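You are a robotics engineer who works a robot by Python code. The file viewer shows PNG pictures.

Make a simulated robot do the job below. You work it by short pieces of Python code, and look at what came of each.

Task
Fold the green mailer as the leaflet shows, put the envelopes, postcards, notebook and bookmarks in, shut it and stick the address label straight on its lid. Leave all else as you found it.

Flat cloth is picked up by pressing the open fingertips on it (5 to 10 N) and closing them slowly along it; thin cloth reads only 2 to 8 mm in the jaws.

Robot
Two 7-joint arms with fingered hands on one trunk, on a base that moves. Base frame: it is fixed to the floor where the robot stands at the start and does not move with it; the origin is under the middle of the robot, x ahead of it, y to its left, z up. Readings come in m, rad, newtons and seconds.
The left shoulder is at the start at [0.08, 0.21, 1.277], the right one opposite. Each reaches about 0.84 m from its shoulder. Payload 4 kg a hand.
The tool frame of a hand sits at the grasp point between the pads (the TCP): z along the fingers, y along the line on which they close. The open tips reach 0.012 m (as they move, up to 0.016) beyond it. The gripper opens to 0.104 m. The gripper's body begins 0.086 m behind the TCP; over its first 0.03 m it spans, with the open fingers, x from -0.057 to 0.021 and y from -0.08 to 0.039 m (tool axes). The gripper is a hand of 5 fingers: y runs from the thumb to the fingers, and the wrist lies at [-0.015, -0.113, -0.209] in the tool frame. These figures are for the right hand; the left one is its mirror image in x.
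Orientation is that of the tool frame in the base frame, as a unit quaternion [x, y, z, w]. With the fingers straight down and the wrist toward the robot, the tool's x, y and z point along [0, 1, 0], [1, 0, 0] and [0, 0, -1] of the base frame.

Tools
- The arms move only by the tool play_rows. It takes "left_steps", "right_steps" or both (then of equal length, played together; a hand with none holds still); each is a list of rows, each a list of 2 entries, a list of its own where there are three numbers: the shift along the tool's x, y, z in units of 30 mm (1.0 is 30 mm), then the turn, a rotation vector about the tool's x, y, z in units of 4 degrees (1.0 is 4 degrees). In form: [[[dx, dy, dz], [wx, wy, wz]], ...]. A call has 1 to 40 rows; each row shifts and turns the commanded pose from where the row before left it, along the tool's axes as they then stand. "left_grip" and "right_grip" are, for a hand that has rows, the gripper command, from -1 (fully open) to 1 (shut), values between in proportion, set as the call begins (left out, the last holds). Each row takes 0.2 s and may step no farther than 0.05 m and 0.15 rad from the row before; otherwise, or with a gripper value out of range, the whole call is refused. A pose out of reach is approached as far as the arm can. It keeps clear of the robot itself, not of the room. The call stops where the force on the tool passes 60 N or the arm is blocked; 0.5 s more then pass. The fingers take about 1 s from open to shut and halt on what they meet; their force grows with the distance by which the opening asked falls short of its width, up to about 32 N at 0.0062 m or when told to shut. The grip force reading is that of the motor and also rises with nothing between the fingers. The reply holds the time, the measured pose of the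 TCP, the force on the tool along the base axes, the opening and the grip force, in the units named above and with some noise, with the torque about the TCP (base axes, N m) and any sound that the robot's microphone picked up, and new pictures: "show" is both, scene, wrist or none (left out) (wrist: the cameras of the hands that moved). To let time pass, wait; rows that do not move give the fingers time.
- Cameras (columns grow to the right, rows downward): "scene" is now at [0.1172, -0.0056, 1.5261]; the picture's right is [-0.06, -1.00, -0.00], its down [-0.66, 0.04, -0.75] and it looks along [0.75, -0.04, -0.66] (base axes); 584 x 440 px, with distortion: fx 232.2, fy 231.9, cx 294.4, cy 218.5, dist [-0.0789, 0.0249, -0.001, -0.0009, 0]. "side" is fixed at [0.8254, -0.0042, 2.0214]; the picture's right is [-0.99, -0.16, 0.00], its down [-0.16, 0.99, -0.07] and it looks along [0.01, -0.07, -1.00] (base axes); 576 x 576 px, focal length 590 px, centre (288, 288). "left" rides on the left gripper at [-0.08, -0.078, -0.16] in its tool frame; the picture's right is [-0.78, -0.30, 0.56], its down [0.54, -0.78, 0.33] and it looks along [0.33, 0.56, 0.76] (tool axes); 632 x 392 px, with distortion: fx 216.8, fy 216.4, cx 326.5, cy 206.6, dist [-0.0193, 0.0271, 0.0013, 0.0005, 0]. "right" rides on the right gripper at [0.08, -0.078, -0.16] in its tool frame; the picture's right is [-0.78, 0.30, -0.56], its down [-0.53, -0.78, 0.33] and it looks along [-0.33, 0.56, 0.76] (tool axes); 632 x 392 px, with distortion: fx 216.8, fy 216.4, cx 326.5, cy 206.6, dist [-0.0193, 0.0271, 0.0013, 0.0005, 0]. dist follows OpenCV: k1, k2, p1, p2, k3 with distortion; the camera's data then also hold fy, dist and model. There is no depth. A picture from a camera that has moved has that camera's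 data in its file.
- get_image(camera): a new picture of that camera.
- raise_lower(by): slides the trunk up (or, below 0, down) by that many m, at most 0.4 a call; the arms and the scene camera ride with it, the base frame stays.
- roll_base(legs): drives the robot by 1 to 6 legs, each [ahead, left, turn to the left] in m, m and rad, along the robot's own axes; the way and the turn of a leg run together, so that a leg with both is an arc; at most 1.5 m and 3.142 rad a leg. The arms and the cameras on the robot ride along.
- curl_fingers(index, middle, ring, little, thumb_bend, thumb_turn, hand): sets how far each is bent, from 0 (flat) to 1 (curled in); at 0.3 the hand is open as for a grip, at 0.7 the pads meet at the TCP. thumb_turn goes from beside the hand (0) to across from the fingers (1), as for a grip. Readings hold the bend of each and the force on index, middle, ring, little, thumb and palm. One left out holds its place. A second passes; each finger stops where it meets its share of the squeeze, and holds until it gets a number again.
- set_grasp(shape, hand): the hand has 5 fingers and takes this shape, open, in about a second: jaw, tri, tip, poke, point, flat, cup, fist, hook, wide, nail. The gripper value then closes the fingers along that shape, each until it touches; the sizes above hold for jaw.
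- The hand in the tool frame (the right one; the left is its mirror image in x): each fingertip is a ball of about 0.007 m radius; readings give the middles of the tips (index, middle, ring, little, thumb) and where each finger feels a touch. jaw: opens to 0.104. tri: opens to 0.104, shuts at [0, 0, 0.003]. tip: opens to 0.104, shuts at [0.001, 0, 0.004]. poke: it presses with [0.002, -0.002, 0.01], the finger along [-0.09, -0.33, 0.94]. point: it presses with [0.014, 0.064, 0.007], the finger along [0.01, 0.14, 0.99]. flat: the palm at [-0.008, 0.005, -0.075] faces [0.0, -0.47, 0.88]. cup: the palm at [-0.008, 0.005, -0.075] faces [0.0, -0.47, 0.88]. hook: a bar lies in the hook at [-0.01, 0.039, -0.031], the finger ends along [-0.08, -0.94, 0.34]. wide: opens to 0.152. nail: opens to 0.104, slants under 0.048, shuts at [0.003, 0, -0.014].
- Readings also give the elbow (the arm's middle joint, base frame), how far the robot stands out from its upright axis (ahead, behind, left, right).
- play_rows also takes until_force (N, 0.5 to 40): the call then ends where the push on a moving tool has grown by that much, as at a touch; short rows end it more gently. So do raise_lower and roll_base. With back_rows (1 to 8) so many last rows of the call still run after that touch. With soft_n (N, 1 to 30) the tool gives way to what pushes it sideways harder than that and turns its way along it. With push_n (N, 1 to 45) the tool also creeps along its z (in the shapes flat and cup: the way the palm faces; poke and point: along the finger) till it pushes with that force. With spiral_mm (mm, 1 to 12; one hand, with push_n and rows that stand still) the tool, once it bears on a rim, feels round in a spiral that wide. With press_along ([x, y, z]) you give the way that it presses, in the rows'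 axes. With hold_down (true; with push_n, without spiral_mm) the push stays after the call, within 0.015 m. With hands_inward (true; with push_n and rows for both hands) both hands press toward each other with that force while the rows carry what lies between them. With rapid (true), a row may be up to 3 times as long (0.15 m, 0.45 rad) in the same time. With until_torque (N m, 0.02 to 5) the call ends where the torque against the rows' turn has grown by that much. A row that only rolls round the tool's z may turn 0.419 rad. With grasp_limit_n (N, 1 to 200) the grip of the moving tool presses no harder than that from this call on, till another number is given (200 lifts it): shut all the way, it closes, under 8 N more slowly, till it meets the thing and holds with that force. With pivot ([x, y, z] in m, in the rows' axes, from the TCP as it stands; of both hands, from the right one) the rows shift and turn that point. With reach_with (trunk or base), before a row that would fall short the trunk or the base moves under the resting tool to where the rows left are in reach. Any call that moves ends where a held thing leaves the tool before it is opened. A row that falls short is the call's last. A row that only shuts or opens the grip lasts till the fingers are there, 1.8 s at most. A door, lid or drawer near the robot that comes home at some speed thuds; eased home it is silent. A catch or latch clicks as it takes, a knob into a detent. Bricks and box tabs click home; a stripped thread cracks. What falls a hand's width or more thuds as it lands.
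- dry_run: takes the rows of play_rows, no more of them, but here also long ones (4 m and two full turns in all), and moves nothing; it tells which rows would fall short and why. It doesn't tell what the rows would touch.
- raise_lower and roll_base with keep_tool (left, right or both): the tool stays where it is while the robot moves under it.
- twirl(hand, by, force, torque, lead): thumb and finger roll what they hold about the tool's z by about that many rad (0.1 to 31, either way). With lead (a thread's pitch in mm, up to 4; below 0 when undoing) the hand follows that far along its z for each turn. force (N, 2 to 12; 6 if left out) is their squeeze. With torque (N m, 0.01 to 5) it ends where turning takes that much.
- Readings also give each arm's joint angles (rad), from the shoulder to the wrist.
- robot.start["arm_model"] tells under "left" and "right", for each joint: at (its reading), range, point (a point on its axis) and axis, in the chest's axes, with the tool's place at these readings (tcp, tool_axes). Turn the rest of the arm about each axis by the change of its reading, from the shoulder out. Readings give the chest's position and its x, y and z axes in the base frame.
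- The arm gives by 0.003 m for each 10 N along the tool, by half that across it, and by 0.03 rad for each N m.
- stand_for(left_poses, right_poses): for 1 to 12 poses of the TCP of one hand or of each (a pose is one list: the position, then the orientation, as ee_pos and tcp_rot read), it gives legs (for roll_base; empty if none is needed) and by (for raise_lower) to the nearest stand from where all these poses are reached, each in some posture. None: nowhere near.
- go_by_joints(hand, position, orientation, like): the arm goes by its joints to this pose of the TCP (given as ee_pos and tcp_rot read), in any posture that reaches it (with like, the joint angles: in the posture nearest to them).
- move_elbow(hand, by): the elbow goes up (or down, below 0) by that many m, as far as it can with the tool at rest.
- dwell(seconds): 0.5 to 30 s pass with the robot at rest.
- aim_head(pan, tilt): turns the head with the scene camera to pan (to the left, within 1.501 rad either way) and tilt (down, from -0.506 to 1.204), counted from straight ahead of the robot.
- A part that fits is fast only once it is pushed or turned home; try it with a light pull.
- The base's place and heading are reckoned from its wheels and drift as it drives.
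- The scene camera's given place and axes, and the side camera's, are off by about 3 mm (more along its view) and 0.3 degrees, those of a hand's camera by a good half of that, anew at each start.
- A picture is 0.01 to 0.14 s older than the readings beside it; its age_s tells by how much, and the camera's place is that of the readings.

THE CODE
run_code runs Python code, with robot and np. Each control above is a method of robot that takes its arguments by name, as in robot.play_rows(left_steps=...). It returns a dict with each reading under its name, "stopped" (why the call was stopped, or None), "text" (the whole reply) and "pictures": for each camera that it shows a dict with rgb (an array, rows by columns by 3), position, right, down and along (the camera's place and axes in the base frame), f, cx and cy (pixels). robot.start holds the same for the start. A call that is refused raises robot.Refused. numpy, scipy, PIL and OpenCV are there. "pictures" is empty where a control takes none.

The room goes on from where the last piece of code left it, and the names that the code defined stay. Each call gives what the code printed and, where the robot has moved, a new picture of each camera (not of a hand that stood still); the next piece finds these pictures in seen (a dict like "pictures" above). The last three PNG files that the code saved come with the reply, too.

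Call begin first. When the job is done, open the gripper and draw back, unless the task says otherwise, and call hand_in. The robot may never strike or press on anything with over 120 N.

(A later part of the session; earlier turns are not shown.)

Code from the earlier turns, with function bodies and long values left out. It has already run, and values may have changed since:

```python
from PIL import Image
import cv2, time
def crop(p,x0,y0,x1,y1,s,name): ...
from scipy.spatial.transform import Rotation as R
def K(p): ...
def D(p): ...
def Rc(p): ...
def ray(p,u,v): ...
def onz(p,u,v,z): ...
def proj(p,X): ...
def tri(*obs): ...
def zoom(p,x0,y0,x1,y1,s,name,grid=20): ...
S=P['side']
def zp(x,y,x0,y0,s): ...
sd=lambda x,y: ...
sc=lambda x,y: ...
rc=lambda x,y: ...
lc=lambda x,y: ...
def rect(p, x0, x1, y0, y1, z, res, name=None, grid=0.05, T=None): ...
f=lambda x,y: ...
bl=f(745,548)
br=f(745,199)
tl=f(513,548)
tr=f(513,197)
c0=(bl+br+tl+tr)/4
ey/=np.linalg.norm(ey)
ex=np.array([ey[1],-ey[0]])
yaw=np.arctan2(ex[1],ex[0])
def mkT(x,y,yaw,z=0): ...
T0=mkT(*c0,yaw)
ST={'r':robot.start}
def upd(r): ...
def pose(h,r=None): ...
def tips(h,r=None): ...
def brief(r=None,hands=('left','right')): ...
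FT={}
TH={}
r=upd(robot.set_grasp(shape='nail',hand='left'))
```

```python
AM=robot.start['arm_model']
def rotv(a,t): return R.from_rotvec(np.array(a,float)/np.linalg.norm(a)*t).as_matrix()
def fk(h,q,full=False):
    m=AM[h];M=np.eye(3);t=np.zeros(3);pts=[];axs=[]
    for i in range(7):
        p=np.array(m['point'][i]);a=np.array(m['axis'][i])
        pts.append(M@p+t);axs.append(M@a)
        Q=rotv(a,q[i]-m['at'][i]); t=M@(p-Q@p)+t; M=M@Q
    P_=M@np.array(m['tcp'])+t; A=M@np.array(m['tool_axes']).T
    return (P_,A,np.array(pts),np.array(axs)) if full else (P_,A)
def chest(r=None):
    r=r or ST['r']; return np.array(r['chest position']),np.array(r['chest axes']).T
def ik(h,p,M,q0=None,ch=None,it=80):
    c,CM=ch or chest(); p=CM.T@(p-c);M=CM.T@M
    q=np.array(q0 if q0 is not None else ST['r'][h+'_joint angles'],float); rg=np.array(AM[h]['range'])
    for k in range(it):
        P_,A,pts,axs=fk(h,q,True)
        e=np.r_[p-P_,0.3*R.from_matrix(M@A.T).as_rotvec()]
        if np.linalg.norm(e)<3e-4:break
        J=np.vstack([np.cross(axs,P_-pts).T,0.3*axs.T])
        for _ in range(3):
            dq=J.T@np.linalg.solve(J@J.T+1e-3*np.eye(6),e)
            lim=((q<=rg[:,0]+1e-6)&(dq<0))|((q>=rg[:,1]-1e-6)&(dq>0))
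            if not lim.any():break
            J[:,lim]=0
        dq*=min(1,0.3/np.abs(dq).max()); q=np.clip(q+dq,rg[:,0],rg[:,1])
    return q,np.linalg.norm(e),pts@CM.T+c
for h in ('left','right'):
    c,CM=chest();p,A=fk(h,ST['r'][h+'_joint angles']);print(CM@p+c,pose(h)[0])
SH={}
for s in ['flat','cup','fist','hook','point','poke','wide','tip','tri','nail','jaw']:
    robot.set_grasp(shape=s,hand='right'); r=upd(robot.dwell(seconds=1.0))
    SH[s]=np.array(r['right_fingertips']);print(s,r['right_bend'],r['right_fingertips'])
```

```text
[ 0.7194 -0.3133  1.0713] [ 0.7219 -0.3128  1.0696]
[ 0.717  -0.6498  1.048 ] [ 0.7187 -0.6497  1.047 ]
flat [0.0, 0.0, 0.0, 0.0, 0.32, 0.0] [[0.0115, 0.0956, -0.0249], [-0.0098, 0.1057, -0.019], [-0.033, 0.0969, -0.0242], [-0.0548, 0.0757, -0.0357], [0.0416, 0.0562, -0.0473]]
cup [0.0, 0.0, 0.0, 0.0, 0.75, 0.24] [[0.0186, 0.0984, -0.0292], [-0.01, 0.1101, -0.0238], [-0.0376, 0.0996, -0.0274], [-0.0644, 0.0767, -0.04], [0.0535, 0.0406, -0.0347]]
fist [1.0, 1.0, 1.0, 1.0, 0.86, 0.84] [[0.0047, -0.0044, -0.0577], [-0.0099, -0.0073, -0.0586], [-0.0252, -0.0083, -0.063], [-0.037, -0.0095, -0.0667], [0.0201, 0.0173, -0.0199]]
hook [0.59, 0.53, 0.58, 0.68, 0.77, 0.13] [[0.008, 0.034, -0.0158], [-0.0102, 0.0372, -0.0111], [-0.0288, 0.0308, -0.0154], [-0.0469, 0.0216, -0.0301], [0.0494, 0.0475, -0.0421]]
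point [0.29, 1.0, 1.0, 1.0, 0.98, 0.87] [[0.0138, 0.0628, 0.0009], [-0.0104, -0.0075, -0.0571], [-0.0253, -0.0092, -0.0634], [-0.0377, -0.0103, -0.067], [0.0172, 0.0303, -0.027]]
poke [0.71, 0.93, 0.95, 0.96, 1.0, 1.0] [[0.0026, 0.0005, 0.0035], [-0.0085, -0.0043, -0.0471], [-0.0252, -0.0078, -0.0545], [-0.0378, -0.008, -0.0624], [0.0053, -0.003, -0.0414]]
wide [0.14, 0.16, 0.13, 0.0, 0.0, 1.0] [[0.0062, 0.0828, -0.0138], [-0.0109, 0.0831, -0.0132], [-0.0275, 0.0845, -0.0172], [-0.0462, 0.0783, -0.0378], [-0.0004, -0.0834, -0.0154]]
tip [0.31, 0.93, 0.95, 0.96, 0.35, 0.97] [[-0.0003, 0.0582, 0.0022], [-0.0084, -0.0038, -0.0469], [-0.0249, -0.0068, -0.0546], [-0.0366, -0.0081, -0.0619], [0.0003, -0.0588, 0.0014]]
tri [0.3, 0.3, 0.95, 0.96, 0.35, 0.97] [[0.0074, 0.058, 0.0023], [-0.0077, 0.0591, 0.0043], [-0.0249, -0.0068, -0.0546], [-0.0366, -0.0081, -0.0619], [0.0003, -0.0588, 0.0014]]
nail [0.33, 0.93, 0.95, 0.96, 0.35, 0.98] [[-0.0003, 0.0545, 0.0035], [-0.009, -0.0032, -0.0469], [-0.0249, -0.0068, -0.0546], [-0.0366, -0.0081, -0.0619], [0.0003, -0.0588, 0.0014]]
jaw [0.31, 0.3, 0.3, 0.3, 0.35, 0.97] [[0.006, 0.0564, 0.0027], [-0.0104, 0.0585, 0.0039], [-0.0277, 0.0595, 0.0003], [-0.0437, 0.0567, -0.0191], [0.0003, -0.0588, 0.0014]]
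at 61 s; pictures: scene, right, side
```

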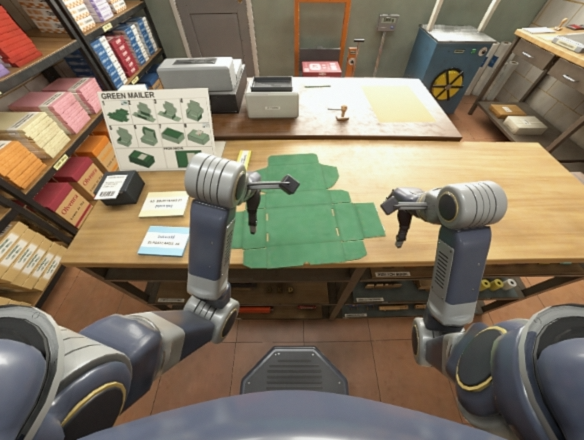

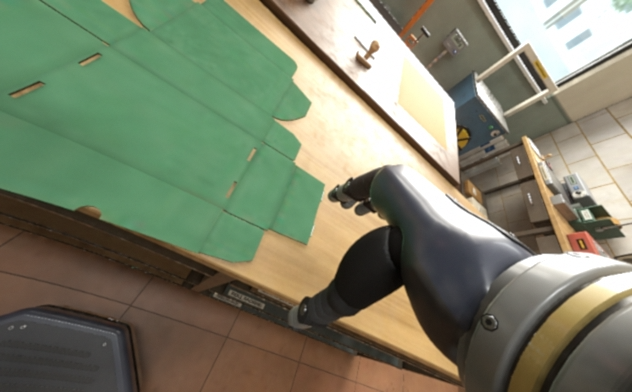

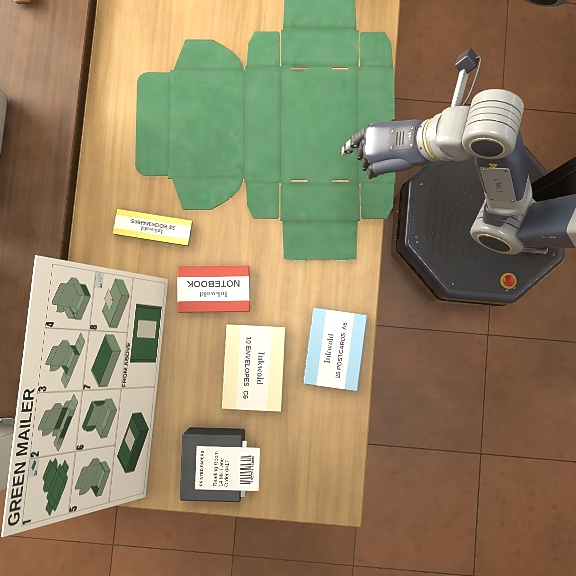

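```python
def nz(v): v=np.array(v,float); return v/np.linalg.norm(v)
def frame(u,v):
    u=nz(u);v=np.array(v,float);v=nz(v-u*(u@v));return np.array([u,v,np.cross(u,v)]).T
def orient(u,U,v,V): return frame(U,V)@frame(u,v).T
HA=np.array([0,0.605,0.796]);HB=np.array([0,0.796,-0.605])
def nsteps(a,b,step,rstep):
    return max(1,int(np.ceil(max(np.linalg.norm(b[0]-a[0])/step,R.from_matrix(a[1].T@b[1]).magnitude()/rstep)-1e-9)))
def lerp(a,b,s,piv=None):
    M=a[1]@R.from_rotvec(R.from_matrix(a[1].T@b[1]).as_rotvec()*s).as_matrix()
    if piv is None: return a[0]+(b[0]-a[0])*s,M
    pa=a[0]+a[1]@piv;pb=b[0]+b[1]@piv
    return pa+(pb-pa)*s-M@piv,M
def torows(a,seq):
    rows=[]
    for b in seq:
        rows.append([list(map(float,a[1].T@(b[0]-a[0])/0.03)),list(map(float,np.degrees(R.from_matrix(a[1].T@b[1]).as_rotvec())/4))]);a=b
    return rows
def plan(W,step,rstep,piv=None,start=None):
    hs=list(W);n=max(len(W[h]) for h in hs);cur={h:(start or {}).get(h) or pose(h) for h in hs};st=dict(cur);seq={h:[] for h in hs}
    for i in range(n):
        tg={h:W[h][min(i,len(W[h])-1)] for h in hs}
        k=max(nsteps(cur[h],tg[h],step,rstep) for h in hs)
        for h in hs:
            seq[h]+=[lerp(cur[h],tg[h],(j+1)/k,(piv or {}).get(h)) for j in range(k)];cur[h]=tg[h]
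    return st,seq
LOG=[]
def move(left=None,right=None,step=0.025,rstep=0.1,piv=None,hold=0,chunk=40,dry=False,start=None,**kw):
    W={h:(w if isinstance(w,list) else [w]) for h,w in (('left',left),('right',right)) if w is not None}
    st,seq=plan(W,step,rstep,piv,start)
    for h in seq: seq[h]+=[seq[h][-1]]*hold
    n=len(next(iter(seq.values())))
    if dry:
        r=robot.dry_run(**{h+'_steps':torows(st[h],[seq[h][int(i)] for i in np.unique(np.linspace(0,n-1,min(n,40)).round())]) for h in seq});print(r['text']);return r
    for i in range(0,n,chunk):
        a={h+'_steps':torows(st[h] if i==0 else seq[h][i-1],seq[h][i:i+chunk]) for h in seq}
        r=upd(robot.play_rows(**a,**kw));LOG.append(r)
        if r['stopped']: print('STOP',r['stopped']);break
    for h in seq:
        p,M=pose(h);e=p-seq[h][-1][0];ea=R.from_matrix(M.T@seq[h][-1][1]).magnitude()
        if np.linalg.norm(e)>0.003 or ea>0.03: print('  err',h,e,round(ea,3))
    return r
def pic(c):
    return robot.get_image(camera=c)['pictures'][c]
Ml=orient(HA,[1,0,0],HB,[0,1,0])
tg=(np.array([0.92,-0.2,1.27]),Ml)
print(ik('left',*tg))
move(left=tg,dry=True)
r=move(left=tg);brief()
```

```text
(array([-0.3459,  0.6956,  0.5839,  1.7877,  0.2306, -0.9077,  1.0598]), np.float64(3.5540731664429864e-05), array([[ 0.3455, -0.2203,  1.3469],
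       [ 0.3455, -0.2203,  1.2769],
       [ 0.401 , -0.2362,  1.2079],
       [ 0.515 , -0.2805,  1.036 ],
       [ 0.5589, -0.2417,  1.1147],
       [ 0.6848, -0.1637,  1.2549],
       [ 0.7548, -0.164 ,  1.255 ]]))
every row is in reach
left fingertips at the last pose, as now bent (base frame): [[0.955, -0.155, 1.271], [0.879, -0.175, 1.262], [0.87, -0.172, 1.246], [0.864, -0.169, 1.234], [0.884, -0.249, 1.271]]
t 67.9 stopped: None base [0.2788, -0.4307, 0.066] chest z 1.2769
  left pos [0.9203, -0.1992, 1.2705] F [-0.2, -0.8, -0.5] ff [0.0, 0.1, 0.0, 0.0, 0.0, 0.0] w 0.0975 q [-0.318, 0.689, 0.55, 1.796, 0.237, -0.918, 1.08]
  right pos [0.7187, -0.6495, 1.047] F [0.3, 0.2, -0.1] ff [0.0, 0.1, 0.0, 0.0, 0.0, 0.1] w 0.0957 q [0.714, 0.442, -0.572, 2.21, 0.316, -1.904, 0.101]
  >> left joints allow a turn about the tool's z of: [0.524, -3.316]
at 68 s; pictures: scene, left, side
```

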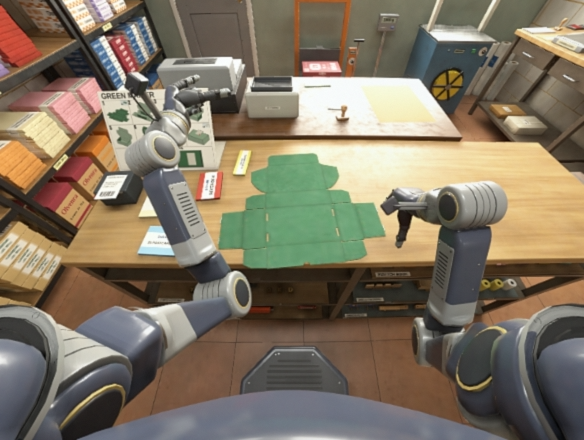

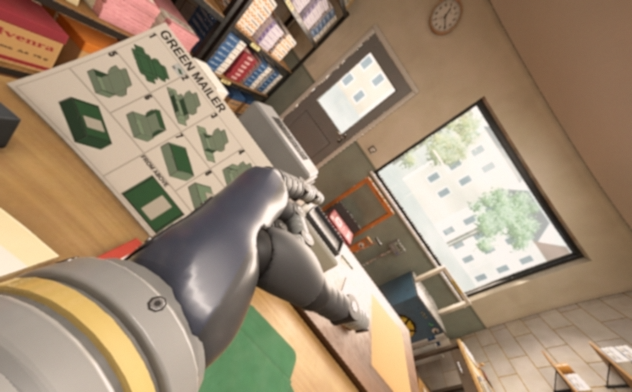

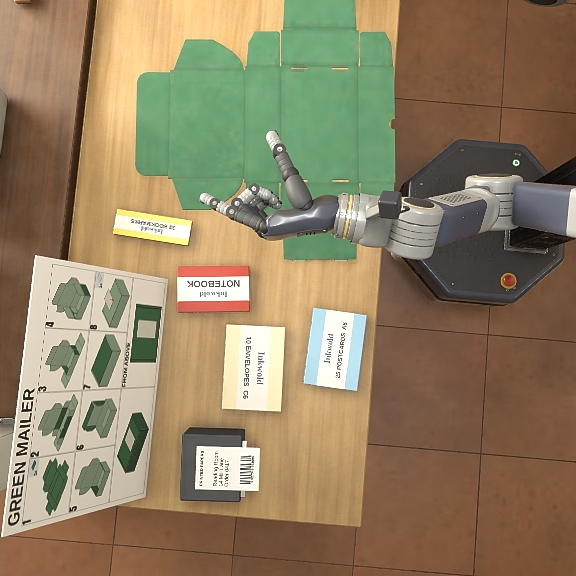

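```python
r=move(left=(np.array([0.88,-0.08,1.45]),Ml))
def handview(h,p,res=0.0006):
    P_,M=pose(h);T=np.eye(4);T[:3,:3]=np.array([M[:,2],M[:,1],-M[:,0]]).T;T[:3,3]=P_
    im=rect(p,-0.23,0.05,-0.15,0.13,0,res,T=T,grid=0.05)
    return im
def grip(h,g,n=6,**kw):
    r=upd(robot.play_rows(**{h+'_steps':[[[0,0,0],[0,0,0]]]*n,h+'_grip':g},**kw));return r
def shape(h,s,w=1.0):
    r=upd(robot.set_grasp(shape=s,hand=h))
    if w: r=upd(robot.dwell(seconds=w))
    return r
ims=[]
def snap(t):
    im=handview('left',pic('side'));cv2.putText(im,t,(200,440),0,0.7,(255,255,0),2);ims.append(im);print(t,ST['r']['left_fingertips'],ST['r']['left_width'])
snap('nail open')
grip('left',0.4);snap('nail .4')
grip('left',1);snap('nail shut')
shape('left','flat');snap('flat')
shape('left','point');snap('point')
shape('left','poke');snap('poke')
shape('left','wide');snap('wide')
shape('left','jaw');snap('jaw')
grip('left',1,8);snap('jaw shut')
shape('left','tip');grip('left',1,8);snap('tip shut')
shape('left','hook');snap('hook')
shape('left','fist');snap('fist')
Image.fromarray(np.vstack([np.hstack(ims[:3]),np.hstack(ims[3:6])])).save('a.png')
Image.fromarray(np.vstack([np.hstack(ims[6:9]),np.hstack(ims[9:12])])).save('b.png')
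```

```text
err left [-0.0032 -0.0018 -0.0005] 0.003
nail open [[0.0011, 0.0585, 0.0016], [0.0094, -0.0039, -0.047], [0.0242, -0.0074, -0.0548], [0.037, -0.0071, -0.0619], [0.0005, -0.0605, 0.0018]] 0.0975
nail .4 [[-0.0015, 0.023, -0.0144], [0.0094, -0.0039, -0.047], [0.0242, -0.0074, -0.0548], [0.0361, -0.0083, -0.0621], [-0.0017, -0.0246, -0.0153]] 0.0316
nail shut [[-0.0033, 0.0028, -0.0137], [0.0099, -0.0034, -0.0553], [0.0243, -0.0068, -0.0627], [0.0365, -0.0063, -0.0683], [-0.0027, -0.005, -0.0157]] 0.0
flat [[-0.011, 0.0962, -0.0246], [0.0099, 0.1061, -0.0186], [0.0327, 0.097, -0.024], [0.0565, 0.0753, -0.0366], [-0.041, 0.0572, -0.0468]] 0.0962
point [[-0.0133, 0.0632, 0.0007], [0.0099, -0.0074, -0.0578], [0.025, -0.0105, -0.0633], [0.0372, -0.0104, -0.0666], [-0.017, 0.0309, -0.0279]] 0.0002
poke [[-0.0017, 0.0009, 0.003], [0.0086, -0.0034, -0.0473], [0.0246, -0.0069, -0.0545], [0.0374, -0.0087, -0.0607], [-0.0055, -0.0031, -0.0413]] 0.0002
wide [[-0.0059, 0.0832, -0.0143], [0.011, 0.0824, -0.0145], [0.0275, 0.0844, -0.0166], [0.0461, 0.0785, -0.0379], [-0.0005, -0.0841, -0.0153]] 0.1519
jaw [[-0.0061, 0.0569, 0.003], [0.0111, 0.0597, 0.0037], [0.0274, 0.0601, -0.0002], [0.0432, 0.0586, -0.0202], [-0.0002, -0.0585, 0.0025]] 0.103
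jaw shut [[-0.0059, 0.007, 0.0052], [0.0111, 0.003, 0.0039], [0.0284, 0.0032, 0.0], [0.0425, 0.006, -0.0119], [0.0002, -0.0054, 0.003]] 0.0001
tip shut [[-0.005, -0.0148, -0.0039], [0.0092, -0.0023, -0.0536], [0.0247, -0.0059, -0.0613], [0.0369, -0.0074, -0.0674], [0.0058, 0.0086, -0.0034]] 0.0001
hook [[-0.0084, 0.0335, -0.0163], [0.0112, 0.0377, -0.0099], [0.0277, 0.0307, -0.016], [0.0471, 0.0221, -0.0302], [-0.0502, 0.0475, -0.0412]] 0.0396
fist [[-0.0044, -0.0059, -0.058], [0.0106, -0.006, -0.0568], [0.025, -0.0093, -0.0617], [0.0371, -0.009, -0.0676], [-0.02, 0.0171, -0.0201]] 0.0
at 111 s; pictures: scene, left, side, a.png, b.png
```

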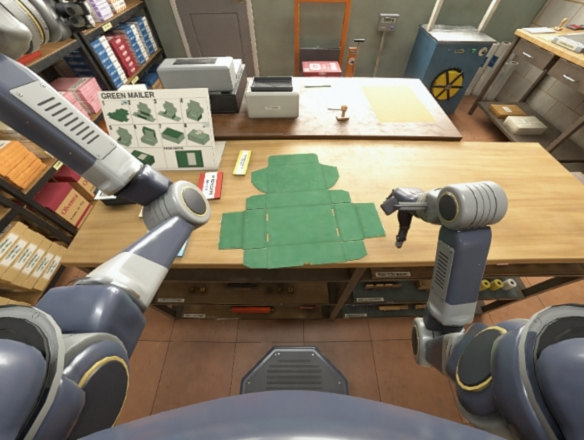

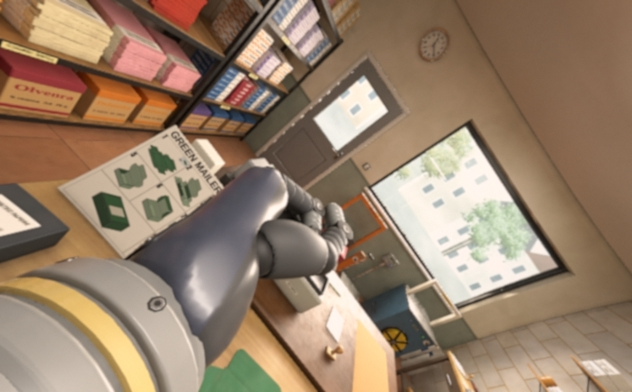

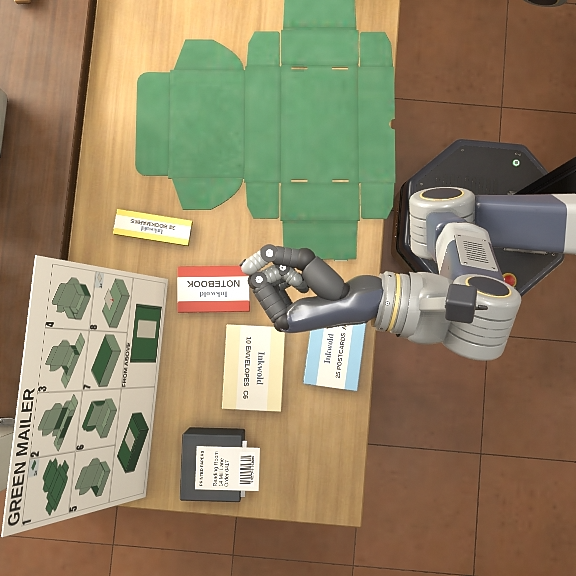

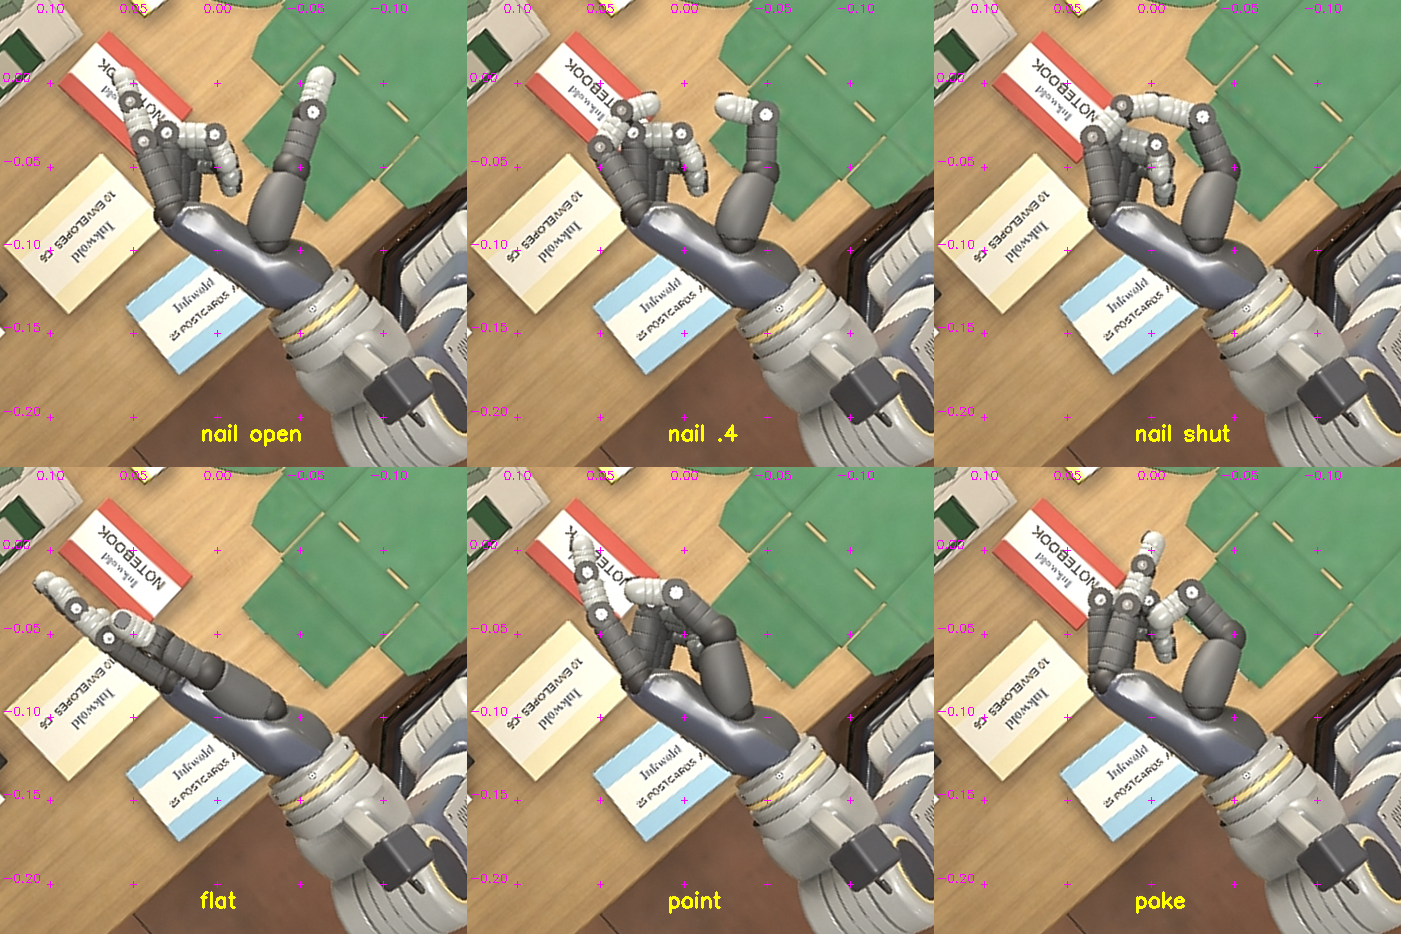

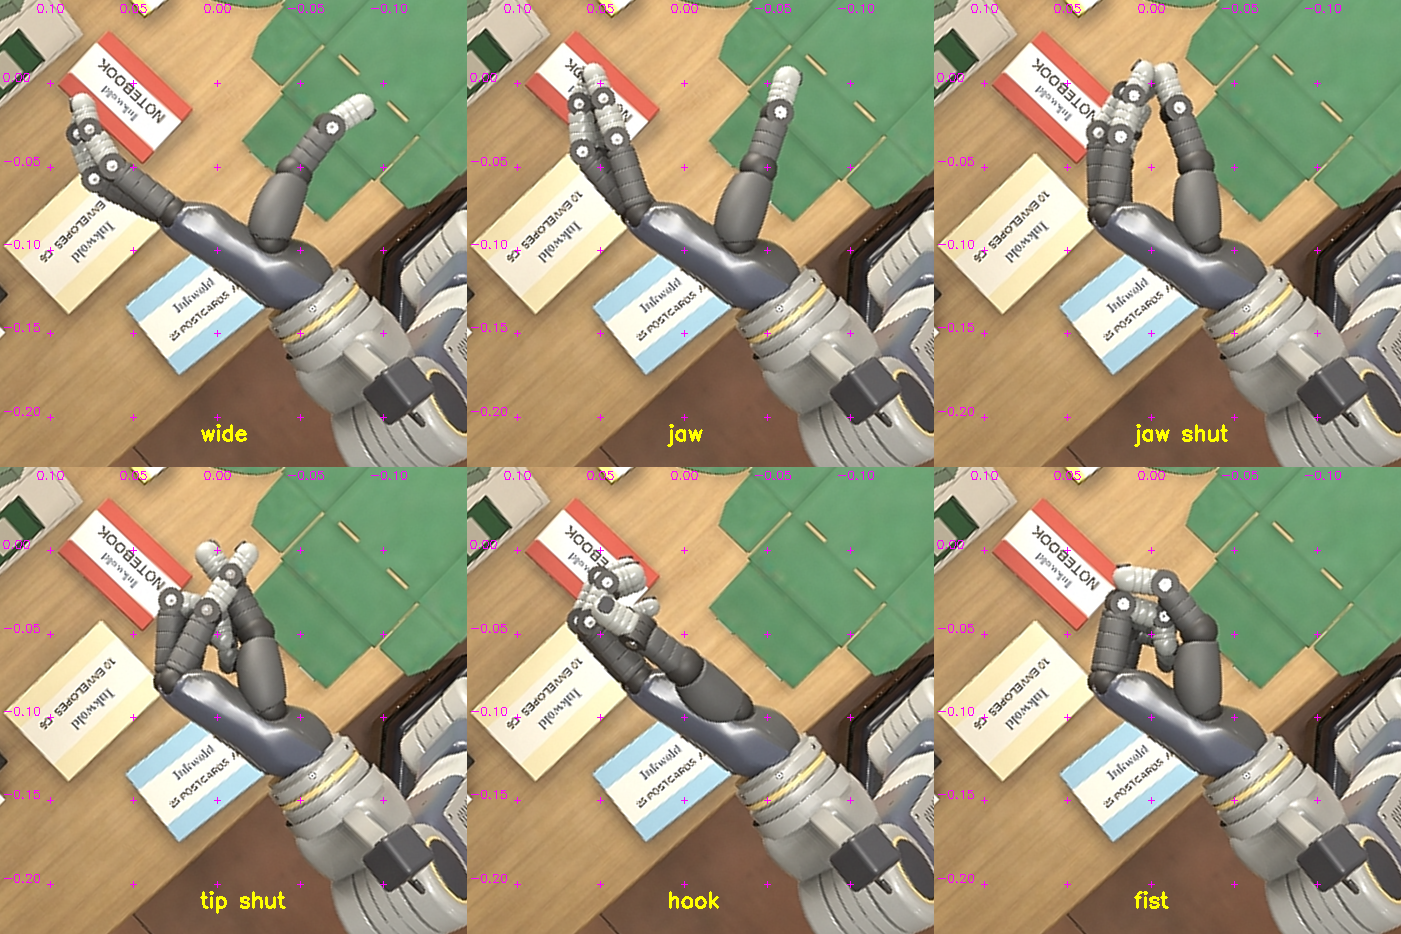

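```python
shape('left','jaw',0)
def Rz(a): return R.from_euler('z',a,degrees=True).as_matrix()
def down(yawdeg,pitch=0,roll=0):
    # z down, tool y along heading yawdeg; pitch>0 swings tool z forward (toward heading)
    return Rz(yawdeg)@R.from_euler('x',roll,degrees=True).as_matrix()@R.from_euler('y',-pitch,degrees=True).as_matrix()@np.array([[0,1,0],[1,0,0],[0,0,-1.]]).T
tg=(np.array([0.80,-0.16,1.08]),down(-60))
print(ik('left',*tg)[:2])
move(left=[(np.array([0.88,-0.14,1.25]),Ml),tg]);brief()
C1=pic('scene');S1=pic('side')
a=rect(C1,-0.2,0.40,-0.32,0.32,0.854,0.001,T=T0);b=rect(S1,-0.2,0.40,-0.32,0.32,0.854,0.001,T=T0)
Image.fromarray(np.hstack([a,b])).save('a.png')
```

```text
(array([ 0.4191,  0.9285, -0.167 ,  1.3565,  0.8633, -1.9816, -0.9411]), np.float64(9.366446035462005e-06))
t 121.8 stopped: None base [0.2788, -0.4307, 0.066] chest z 1.2783
  left pos [0.8011, -0.158, 1.0805] F [0.4, -0.3, -0.1] ff [0.0, 0.0, 0.0, 0.0, 0.1, 0.1] w 0.1013 q [0.606, 0.976, -0.469, 1.363, 1.087, -1.854, -0.841]
  right pos [0.7196, -0.6479, 1.0471] F [0.1, 0.0, 0.4] ff [0.1, 0.1, 0.0, 0.0, 0.1, 0.1] w 0.0957 q [0.716, 0.438, -0.572, 2.21, 0.314, -1.901, 0.099]
  >> left joints allow a turn about the tool's z of: [1.92, -1.745]
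at 122 s; pictures: scene, left, side, a.png
```

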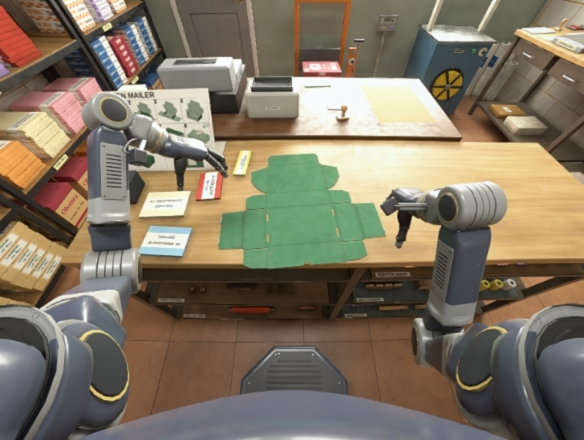

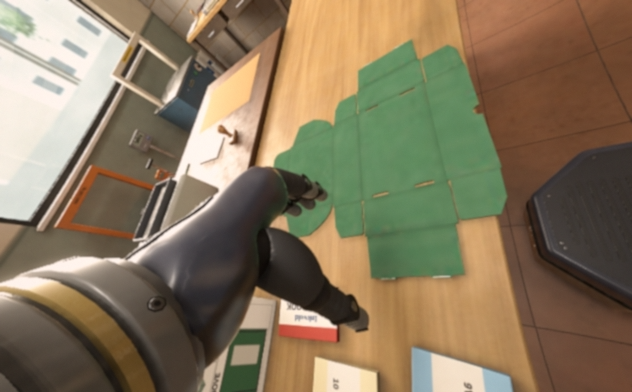

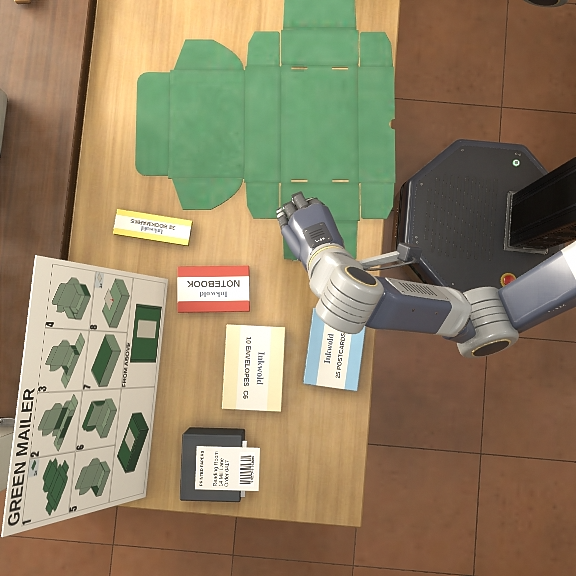

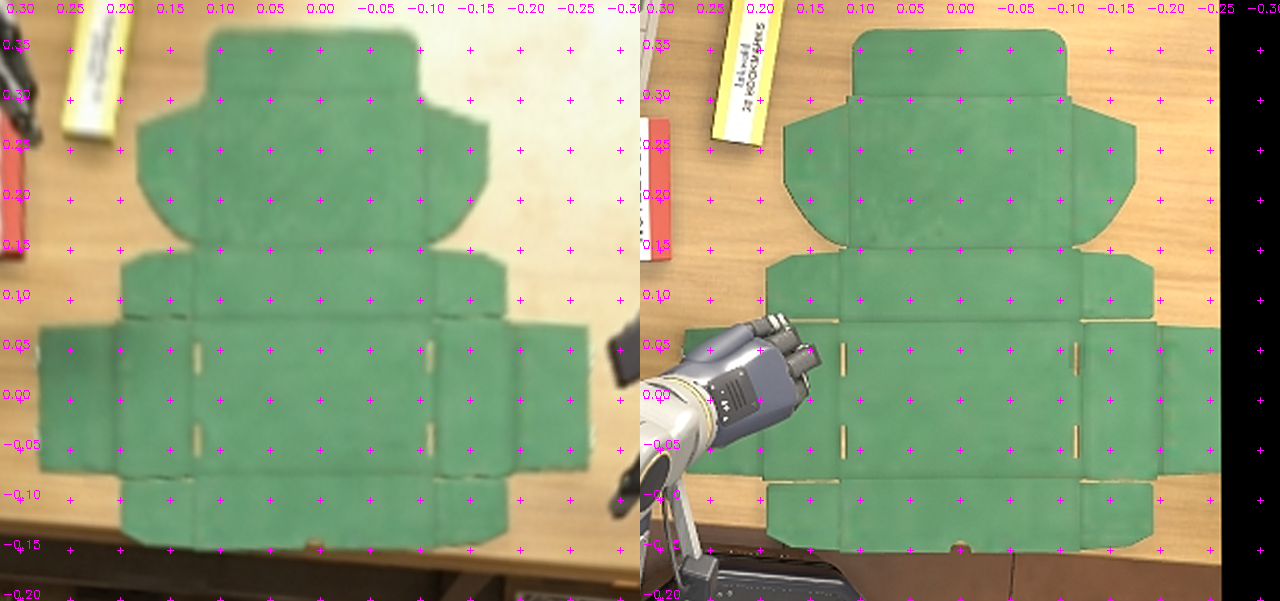

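```python
L1=pic('left')
a=rect(L1,-0.2,0.40,-0.32,0.32,0.854,0.001,T=T0)
Image.fromarray(a).save('a.png')
BX={'T':mkT(c0[0]+0.0005,c0[1]+0.005,yaw,0.853)}
def W(p): return BX['T'][:3,:3]@np.array(p,float)+BX['T'][:3,3]
def Wd(v): return BX['T'][:3,:3]@np.array(v,float)
def Wm(M): return BX['T'][:3,:3]@M
def Lc(p): return (np.array(p,float)-BX['T'][:3,3])@BX['T'][:3,:3]
def at(pt_local,M_local,toolpt=(0,0,0)):
    M=Wm(M_local);return W(pt_local)-M@np.array(toolpt,float),M
grip('left',-0.2,4)
move(left=at([0.02,0.03,0.03],down(-70)))
print(Lc(tips('left')))
r=move(left=at([0.02,0.03,-0.0],down(-70)),step=0.002,until_force=4);brief();print(tips('left'),Lc(tips('left')))
```

```text
[[ 0.0278 -0.0104  0.0266]
 [ 0.0435 -0.0058  0.0263]
 [ 0.0585 -0.0004  0.0317]
 [ 0.0752  0.0038  0.043 ]
 [ 0.0064  0.0636  0.0277]]
STOP stopped in row 7 (left hand): the force on the tool changed by as much as was asked; the commanded pose now lies on the row's line, as far along as the tool got
  err left [ 0.0009 -0.0017  0.0214] 0.007
t 131.9 stopped: stopped in row 7 (left hand): the force on the tool changed by as much as was asked; the commanded pose now lies on the row's line, as far along as the tool got base [0.2788, -0.4307, 0.066] chest z 1.2769
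  left pos [0.8453, -0.3912, 0.8744] F [-0.3, 0.1, -0.3] ff [0.1, 0.0, 0.1, 0.1, 0.0, 0.1] w 0.0638 q [0.133, 0.717, -0.654, 1.061, 0.848, -1.164, -0.775]
  right pos [0.7196, -0.6486, 1.0469] F [0.8, 0.0, 0.8] ff [0.0, 0.0, 0.1, 0.1, 0.0, 0.0] w 0.0957 q [0.714, 0.442, -0.572, 2.21, 0.316, -1.902, 0.101]
  >> left joints allow a turn about the tool's z of: [0.873, -2.618]
  >> stopped in row 7 (left hand): the force on the tool changed by as much as was asked; the commanded pose now lies on the row's line, as far along as the tool got
[[ 0.8588 -0.4275  0.8703]
 [ 0.8737 -0.4205  0.87  ]
 [ 0.8876 -0.4129  0.8754]
 [ 0.9035 -0.4062  0.8867]
 [ 0.8264 -0.3576  0.8714]] [[ 0.0285 -0.0097  0.0173]
 [ 0.0442 -0.0051  0.017 ]
 [ 0.0592  0.0003  0.0224]
 [ 0.0759  0.0045  0.0337]
 [ 0.0071  0.0643  0.0184]]
at 132 s; pictures: scene, left, side, a.png
```

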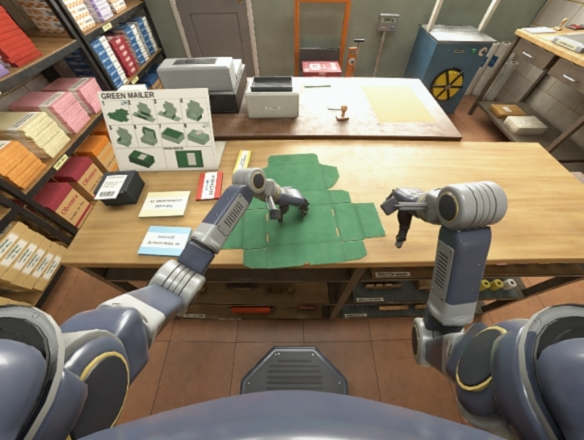

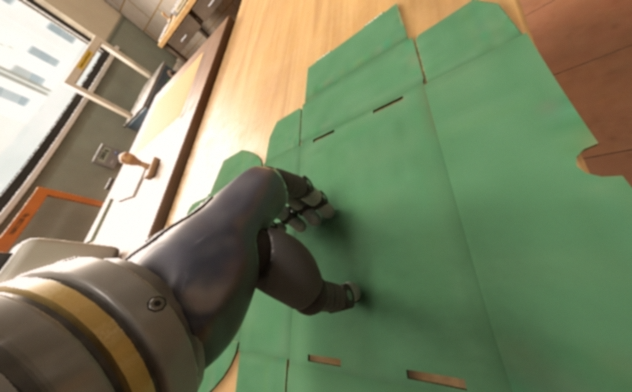

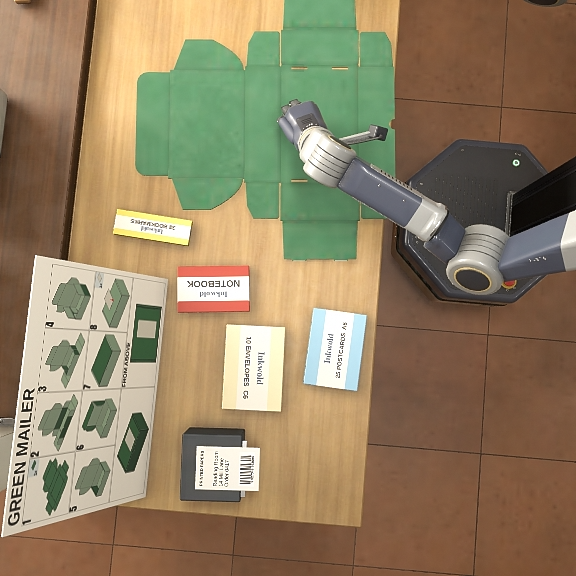

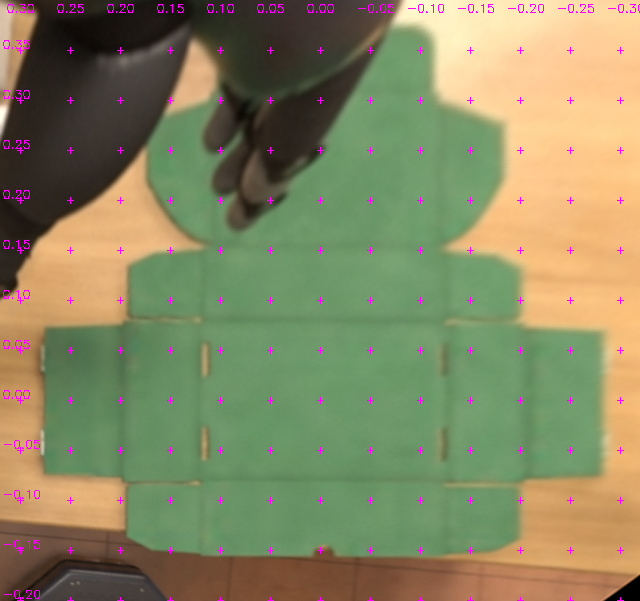

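```python
Z=[[0,0,0],[0,0,0]]
def still(h,n=5,**kw):
    return upd(robot.play_rows(**{h+'_steps':[Z]*n},**kw))
r=still('left',8,push_n=4);brief(hands=['left']);print(tips('left'))
print(r['text'])
```

```text
t 135.7 stopped: None base [0.2788, -0.4307, 0.066] chest z 1.2769
  left pos [0.8453, -0.391, 0.8742] F [0.1, -1.0, 3.6] ff [0.1, 0.2, 0.0, 0.1, 3.4, 0.0] w 0.063 q [0.133, 0.717, -0.654, 1.061, 0.846, -1.164, -0.777]
  >> left_mean force: [-0.12, -0.41, 3.63]
  >> left_touch: [-, -, -, -, [-0.0042, -0.0431, 0.0118]]
  >> right_mean force: [-0.01, -0.01, 0.09]
  >> left joints allow a turn about the tool's z of: [0.873, -2.618]
[[ 0.8588 -0.4273  0.87  ]
 [ 0.8737 -0.4203  0.8697]
 [ 0.8876 -0.4127  0.8751]
 [ 0.9035 -0.406   0.8864]
 [ 0.8264 -0.3574  0.8712]]
t: 135.7
left_ee_pos: [0.8453, -0.391, 0.8742]
left_tcp_rot: [0.968, 0.25, 0.003, 0.0]
left_ft_force: [0.1, -1.0, 3.6]
left_mean force: [-0.12, -0.41, 3.63]
left_torque: [0.1, 0.07, 0.01]
left_width: 0.063
left_gripper_force: 0.0
left_shape: jaw
left_bend: [0.46, 0.46, 0.46, 0.46, 0.46, 1.0]
left_finger forces: [0.1, 0.2, 0.0, 0.1, 3.4, 0.0]
left_fingertips: [[-0.0058, 0.0383, 0.0042], [0.0106, 0.0394, 0.0046], [0.0265, 0.0395, -0.0007], [0.0437, 0.0413, -0.0119], [-0.0003, -0.0386, 0.0029]]
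left_touch: [-, -, -, -, [-0.0042, -0.0431, 0.0118]]
left_joint angles: [0.133, 0.717, -0.654, 1.061, 0.846, -1.164, -0.777]
left_elbow: [0.5252, -0.1715, 1.0412]
right_ee_pos: [0.7187, -0.6488, 1.0468]
right_tcp_rot: [0.683, 0.73, 0.0, -0.001]
right_ft_force: [0.1, -0.5, 0.7]
right_mean force: [-0.01, -0.01, 0.09]
right_torque: [0.02, -0.03, 0.0]
right_width: 0.0957
right_gripper_force: 0.1
right_shape: jaw
right_bend: [0.31, 0.3, 0.3, 0.3, 0.35, 0.97]
right_finger forces: [0.1, 0.0, 0.0, 0.0, 0.0, 0.0]
right_fingertips: [[0.006, 0.0564, 0.0027], [-0.0104, 0.0585, 0.0039], [-0.0277, 0.0595, 0.0003], [-0.0437, 0.0567, -0.0191], [0.0003, -0.0588, 0.0014]]
right_joint angles: [0.714, 0.442, -0.572, 2.208, 0.316, -1.902, 0.101]
right_elbow: [0.4577, -0.7146, 0.999]
left joints allow a turn about the tool's z of: [0.873, -2.618]
trunk travel left (down, up): [-0.652, 0.188]
robot x, y, heading: [0.2788, -0.4307, 0.066]
stands out: [0.633, 0.27, 0.316, 0.351]
chest position: [0.2821, -0.4345, 1.2769]
chest axes: [[0.9978, 0.0658, -0.0023], [-0.0658, 0.9978, 0.0006], [0.0023, -0.0005, 1.0]]
head pan, tilt: [0.0, 0.949]
at 136 s; pictures: scene, side
```

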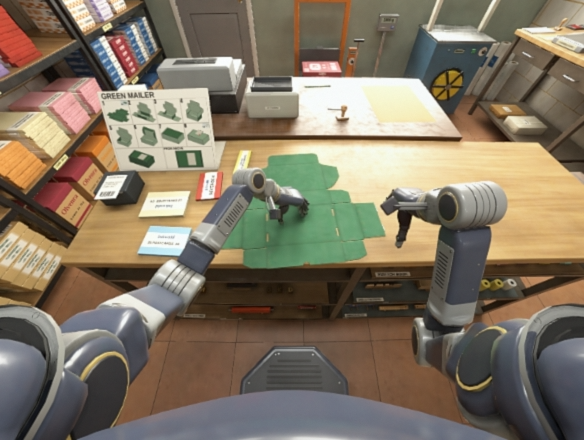

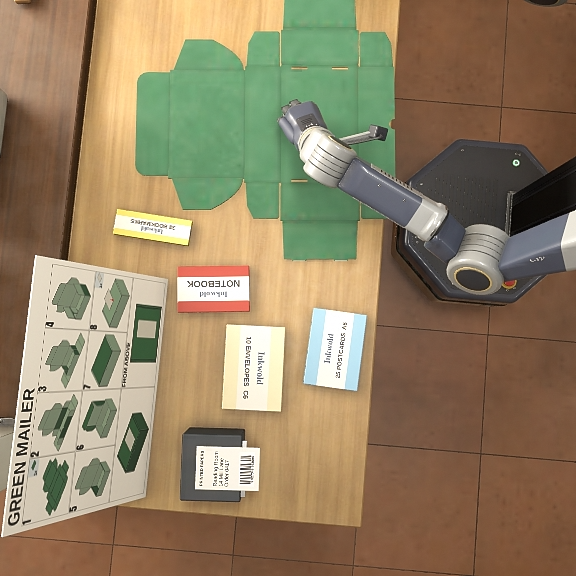

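```python
BX['T'][2,3]=0.862
L2=pic('left')
ims=[rect(p,-0.18,0.2,-0.3,0.3,0,0.001,T=BX['T']) for p in (C1,S1,L1,L2)]
Image.fromarray(np.vstack([np.hstack(ims[:2]),np.hstack(ims[2:])])).save('a.png')
zoom(L2,280,0,632,392,3,'b.png');
```

```text
at 138 s; pictures: a.png, b.png
```

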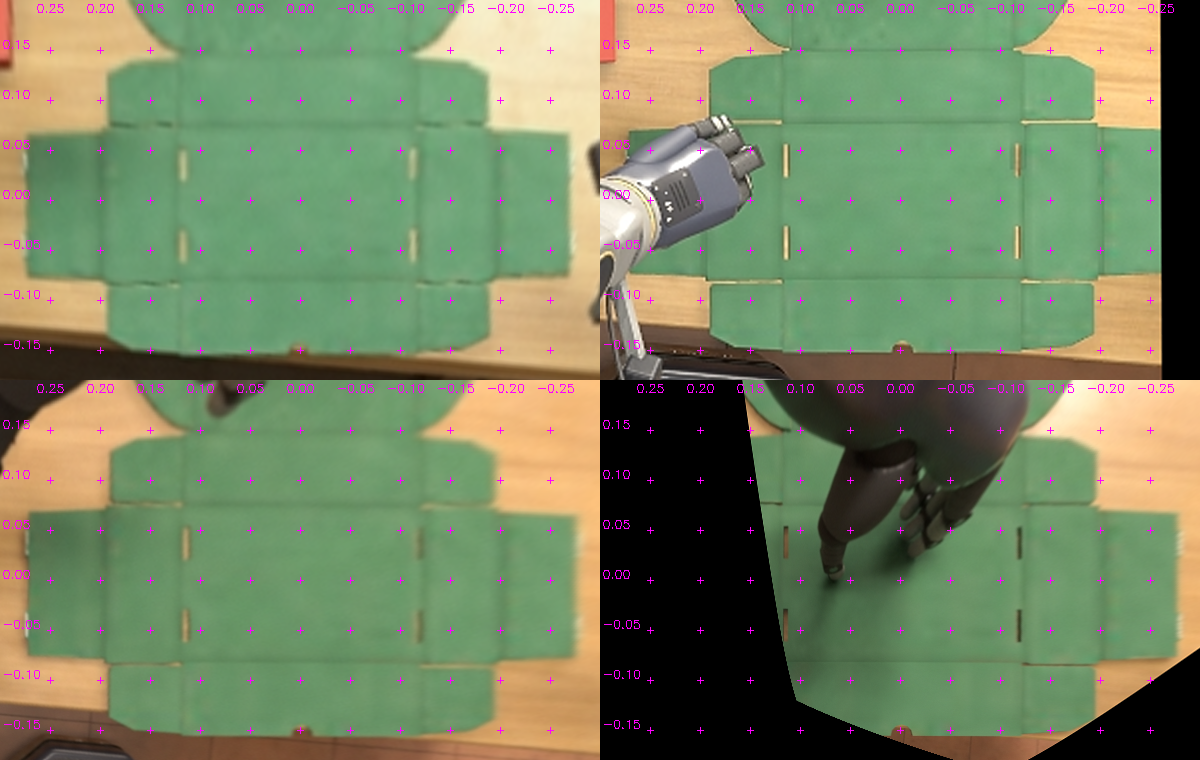

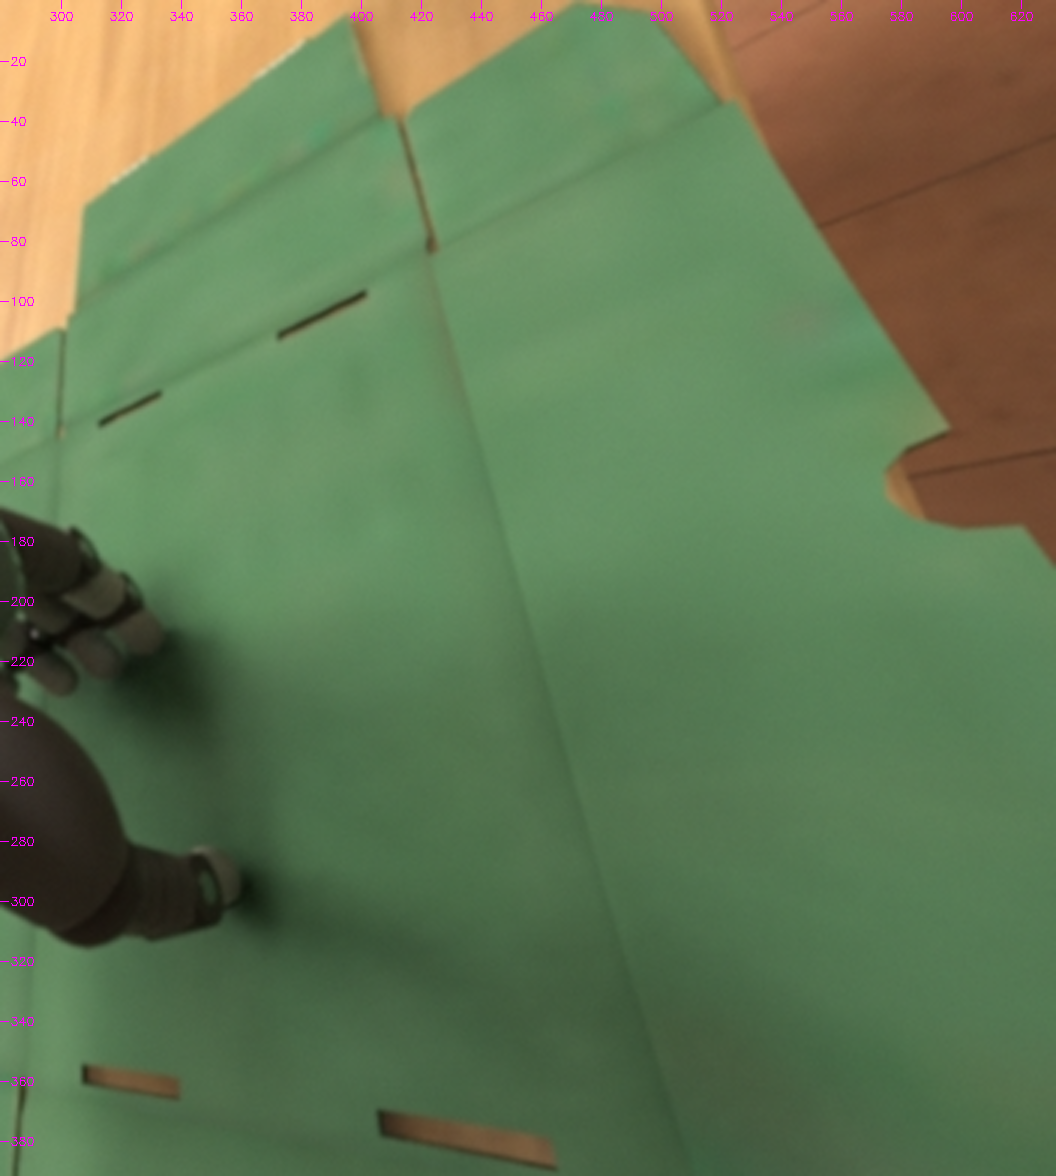

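```python
BX['T'][:3,3]=W([-0.004,-0.002,0])
SIDEOFF=Wd([-0.003,0,0.0])
_pic=pic
def pic(c):
    p=dict(robot.get_image(camera=c)['pictures'][c])
    if c=='side': p['position']=np.array(p['position'])+SIDEOFF
    return p
def carry(h,Tn):
    A=Tn@np.linalg.inv(BX['T']);p,M=pose(h);return A[:3,:3]@p+A[:3,3],A[:3,:3]@M
r=still('left',6,push_n=8);brief(hands=['left'])
c=W([-0.05,0,0]);Tn=mkT(c[0],c[1],np.radians(4.1),0.862)
r=move(left=carry('left',Tn),step=0.004,push_n=8,hold_down=True);brief(hands=['left'])
BX['T']=Tn
def top(z=0,cams=('scene','side'),name='a.png',x0=-0.2,x1=0.4,y0=-0.3,y1=0.3,res=0.001):
    ims=[rect(pic(c),x0,x1,y0,y1,z,res,T=BX['T']) for c in cams]
    Image.fromarray(np.hstack(ims)).save(name)
top()
```

```text
t 141.5 stopped: None base [0.2788, -0.4307, 0.066] chest z 1.2775
  left pos [0.8454, -0.3922, 0.8747] F [-0.8, -1.8, 9.6] ff [1.7, 2.7, 0.1, 0.0, 4.2, 0.0] w 0.0619 q [0.127, 0.721, -0.653, 1.051, 0.848, -1.162, -0.777]
  >> left_mean force: [-0.05, -0.45, 7.43]
  >> left_touch: [[-0.0098, 0.041, 0.012], [0.0082, 0.0364, 0.0118], -, -, [-0.0039, -0.043, 0.0122]]
  >> right_mean force: [-0.13, -0.13, 0.01]
  >> left joints allow a turn about the tool's z of: [0.873, -2.618]
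t 144.4 stopped: None base [0.2789, -0.4307, 0.066] chest z 1.2776
  left pos [0.7995, -0.4001, 0.8742] F [4.5, 0.4, 9.0] ff [0.6, 0.3, 0.0, 0.0, 8.0, 0.0] w 0.0588 q [0.18, 0.607, -0.684, 1.234, 0.82, -1.237, -0.798]
  >> left_still pressing with: 8
  >> left_touch: [[-0.0101, 0.0402, 0.0118], [0.0077, 0.0366, 0.0121], -, -, [0.0, -0.0401, 0.0109]]
  >> left joints allow a turn about the tool's z of: [1.222, -3.142]
at 145 s; pictures: scene, left, side, a.png
```

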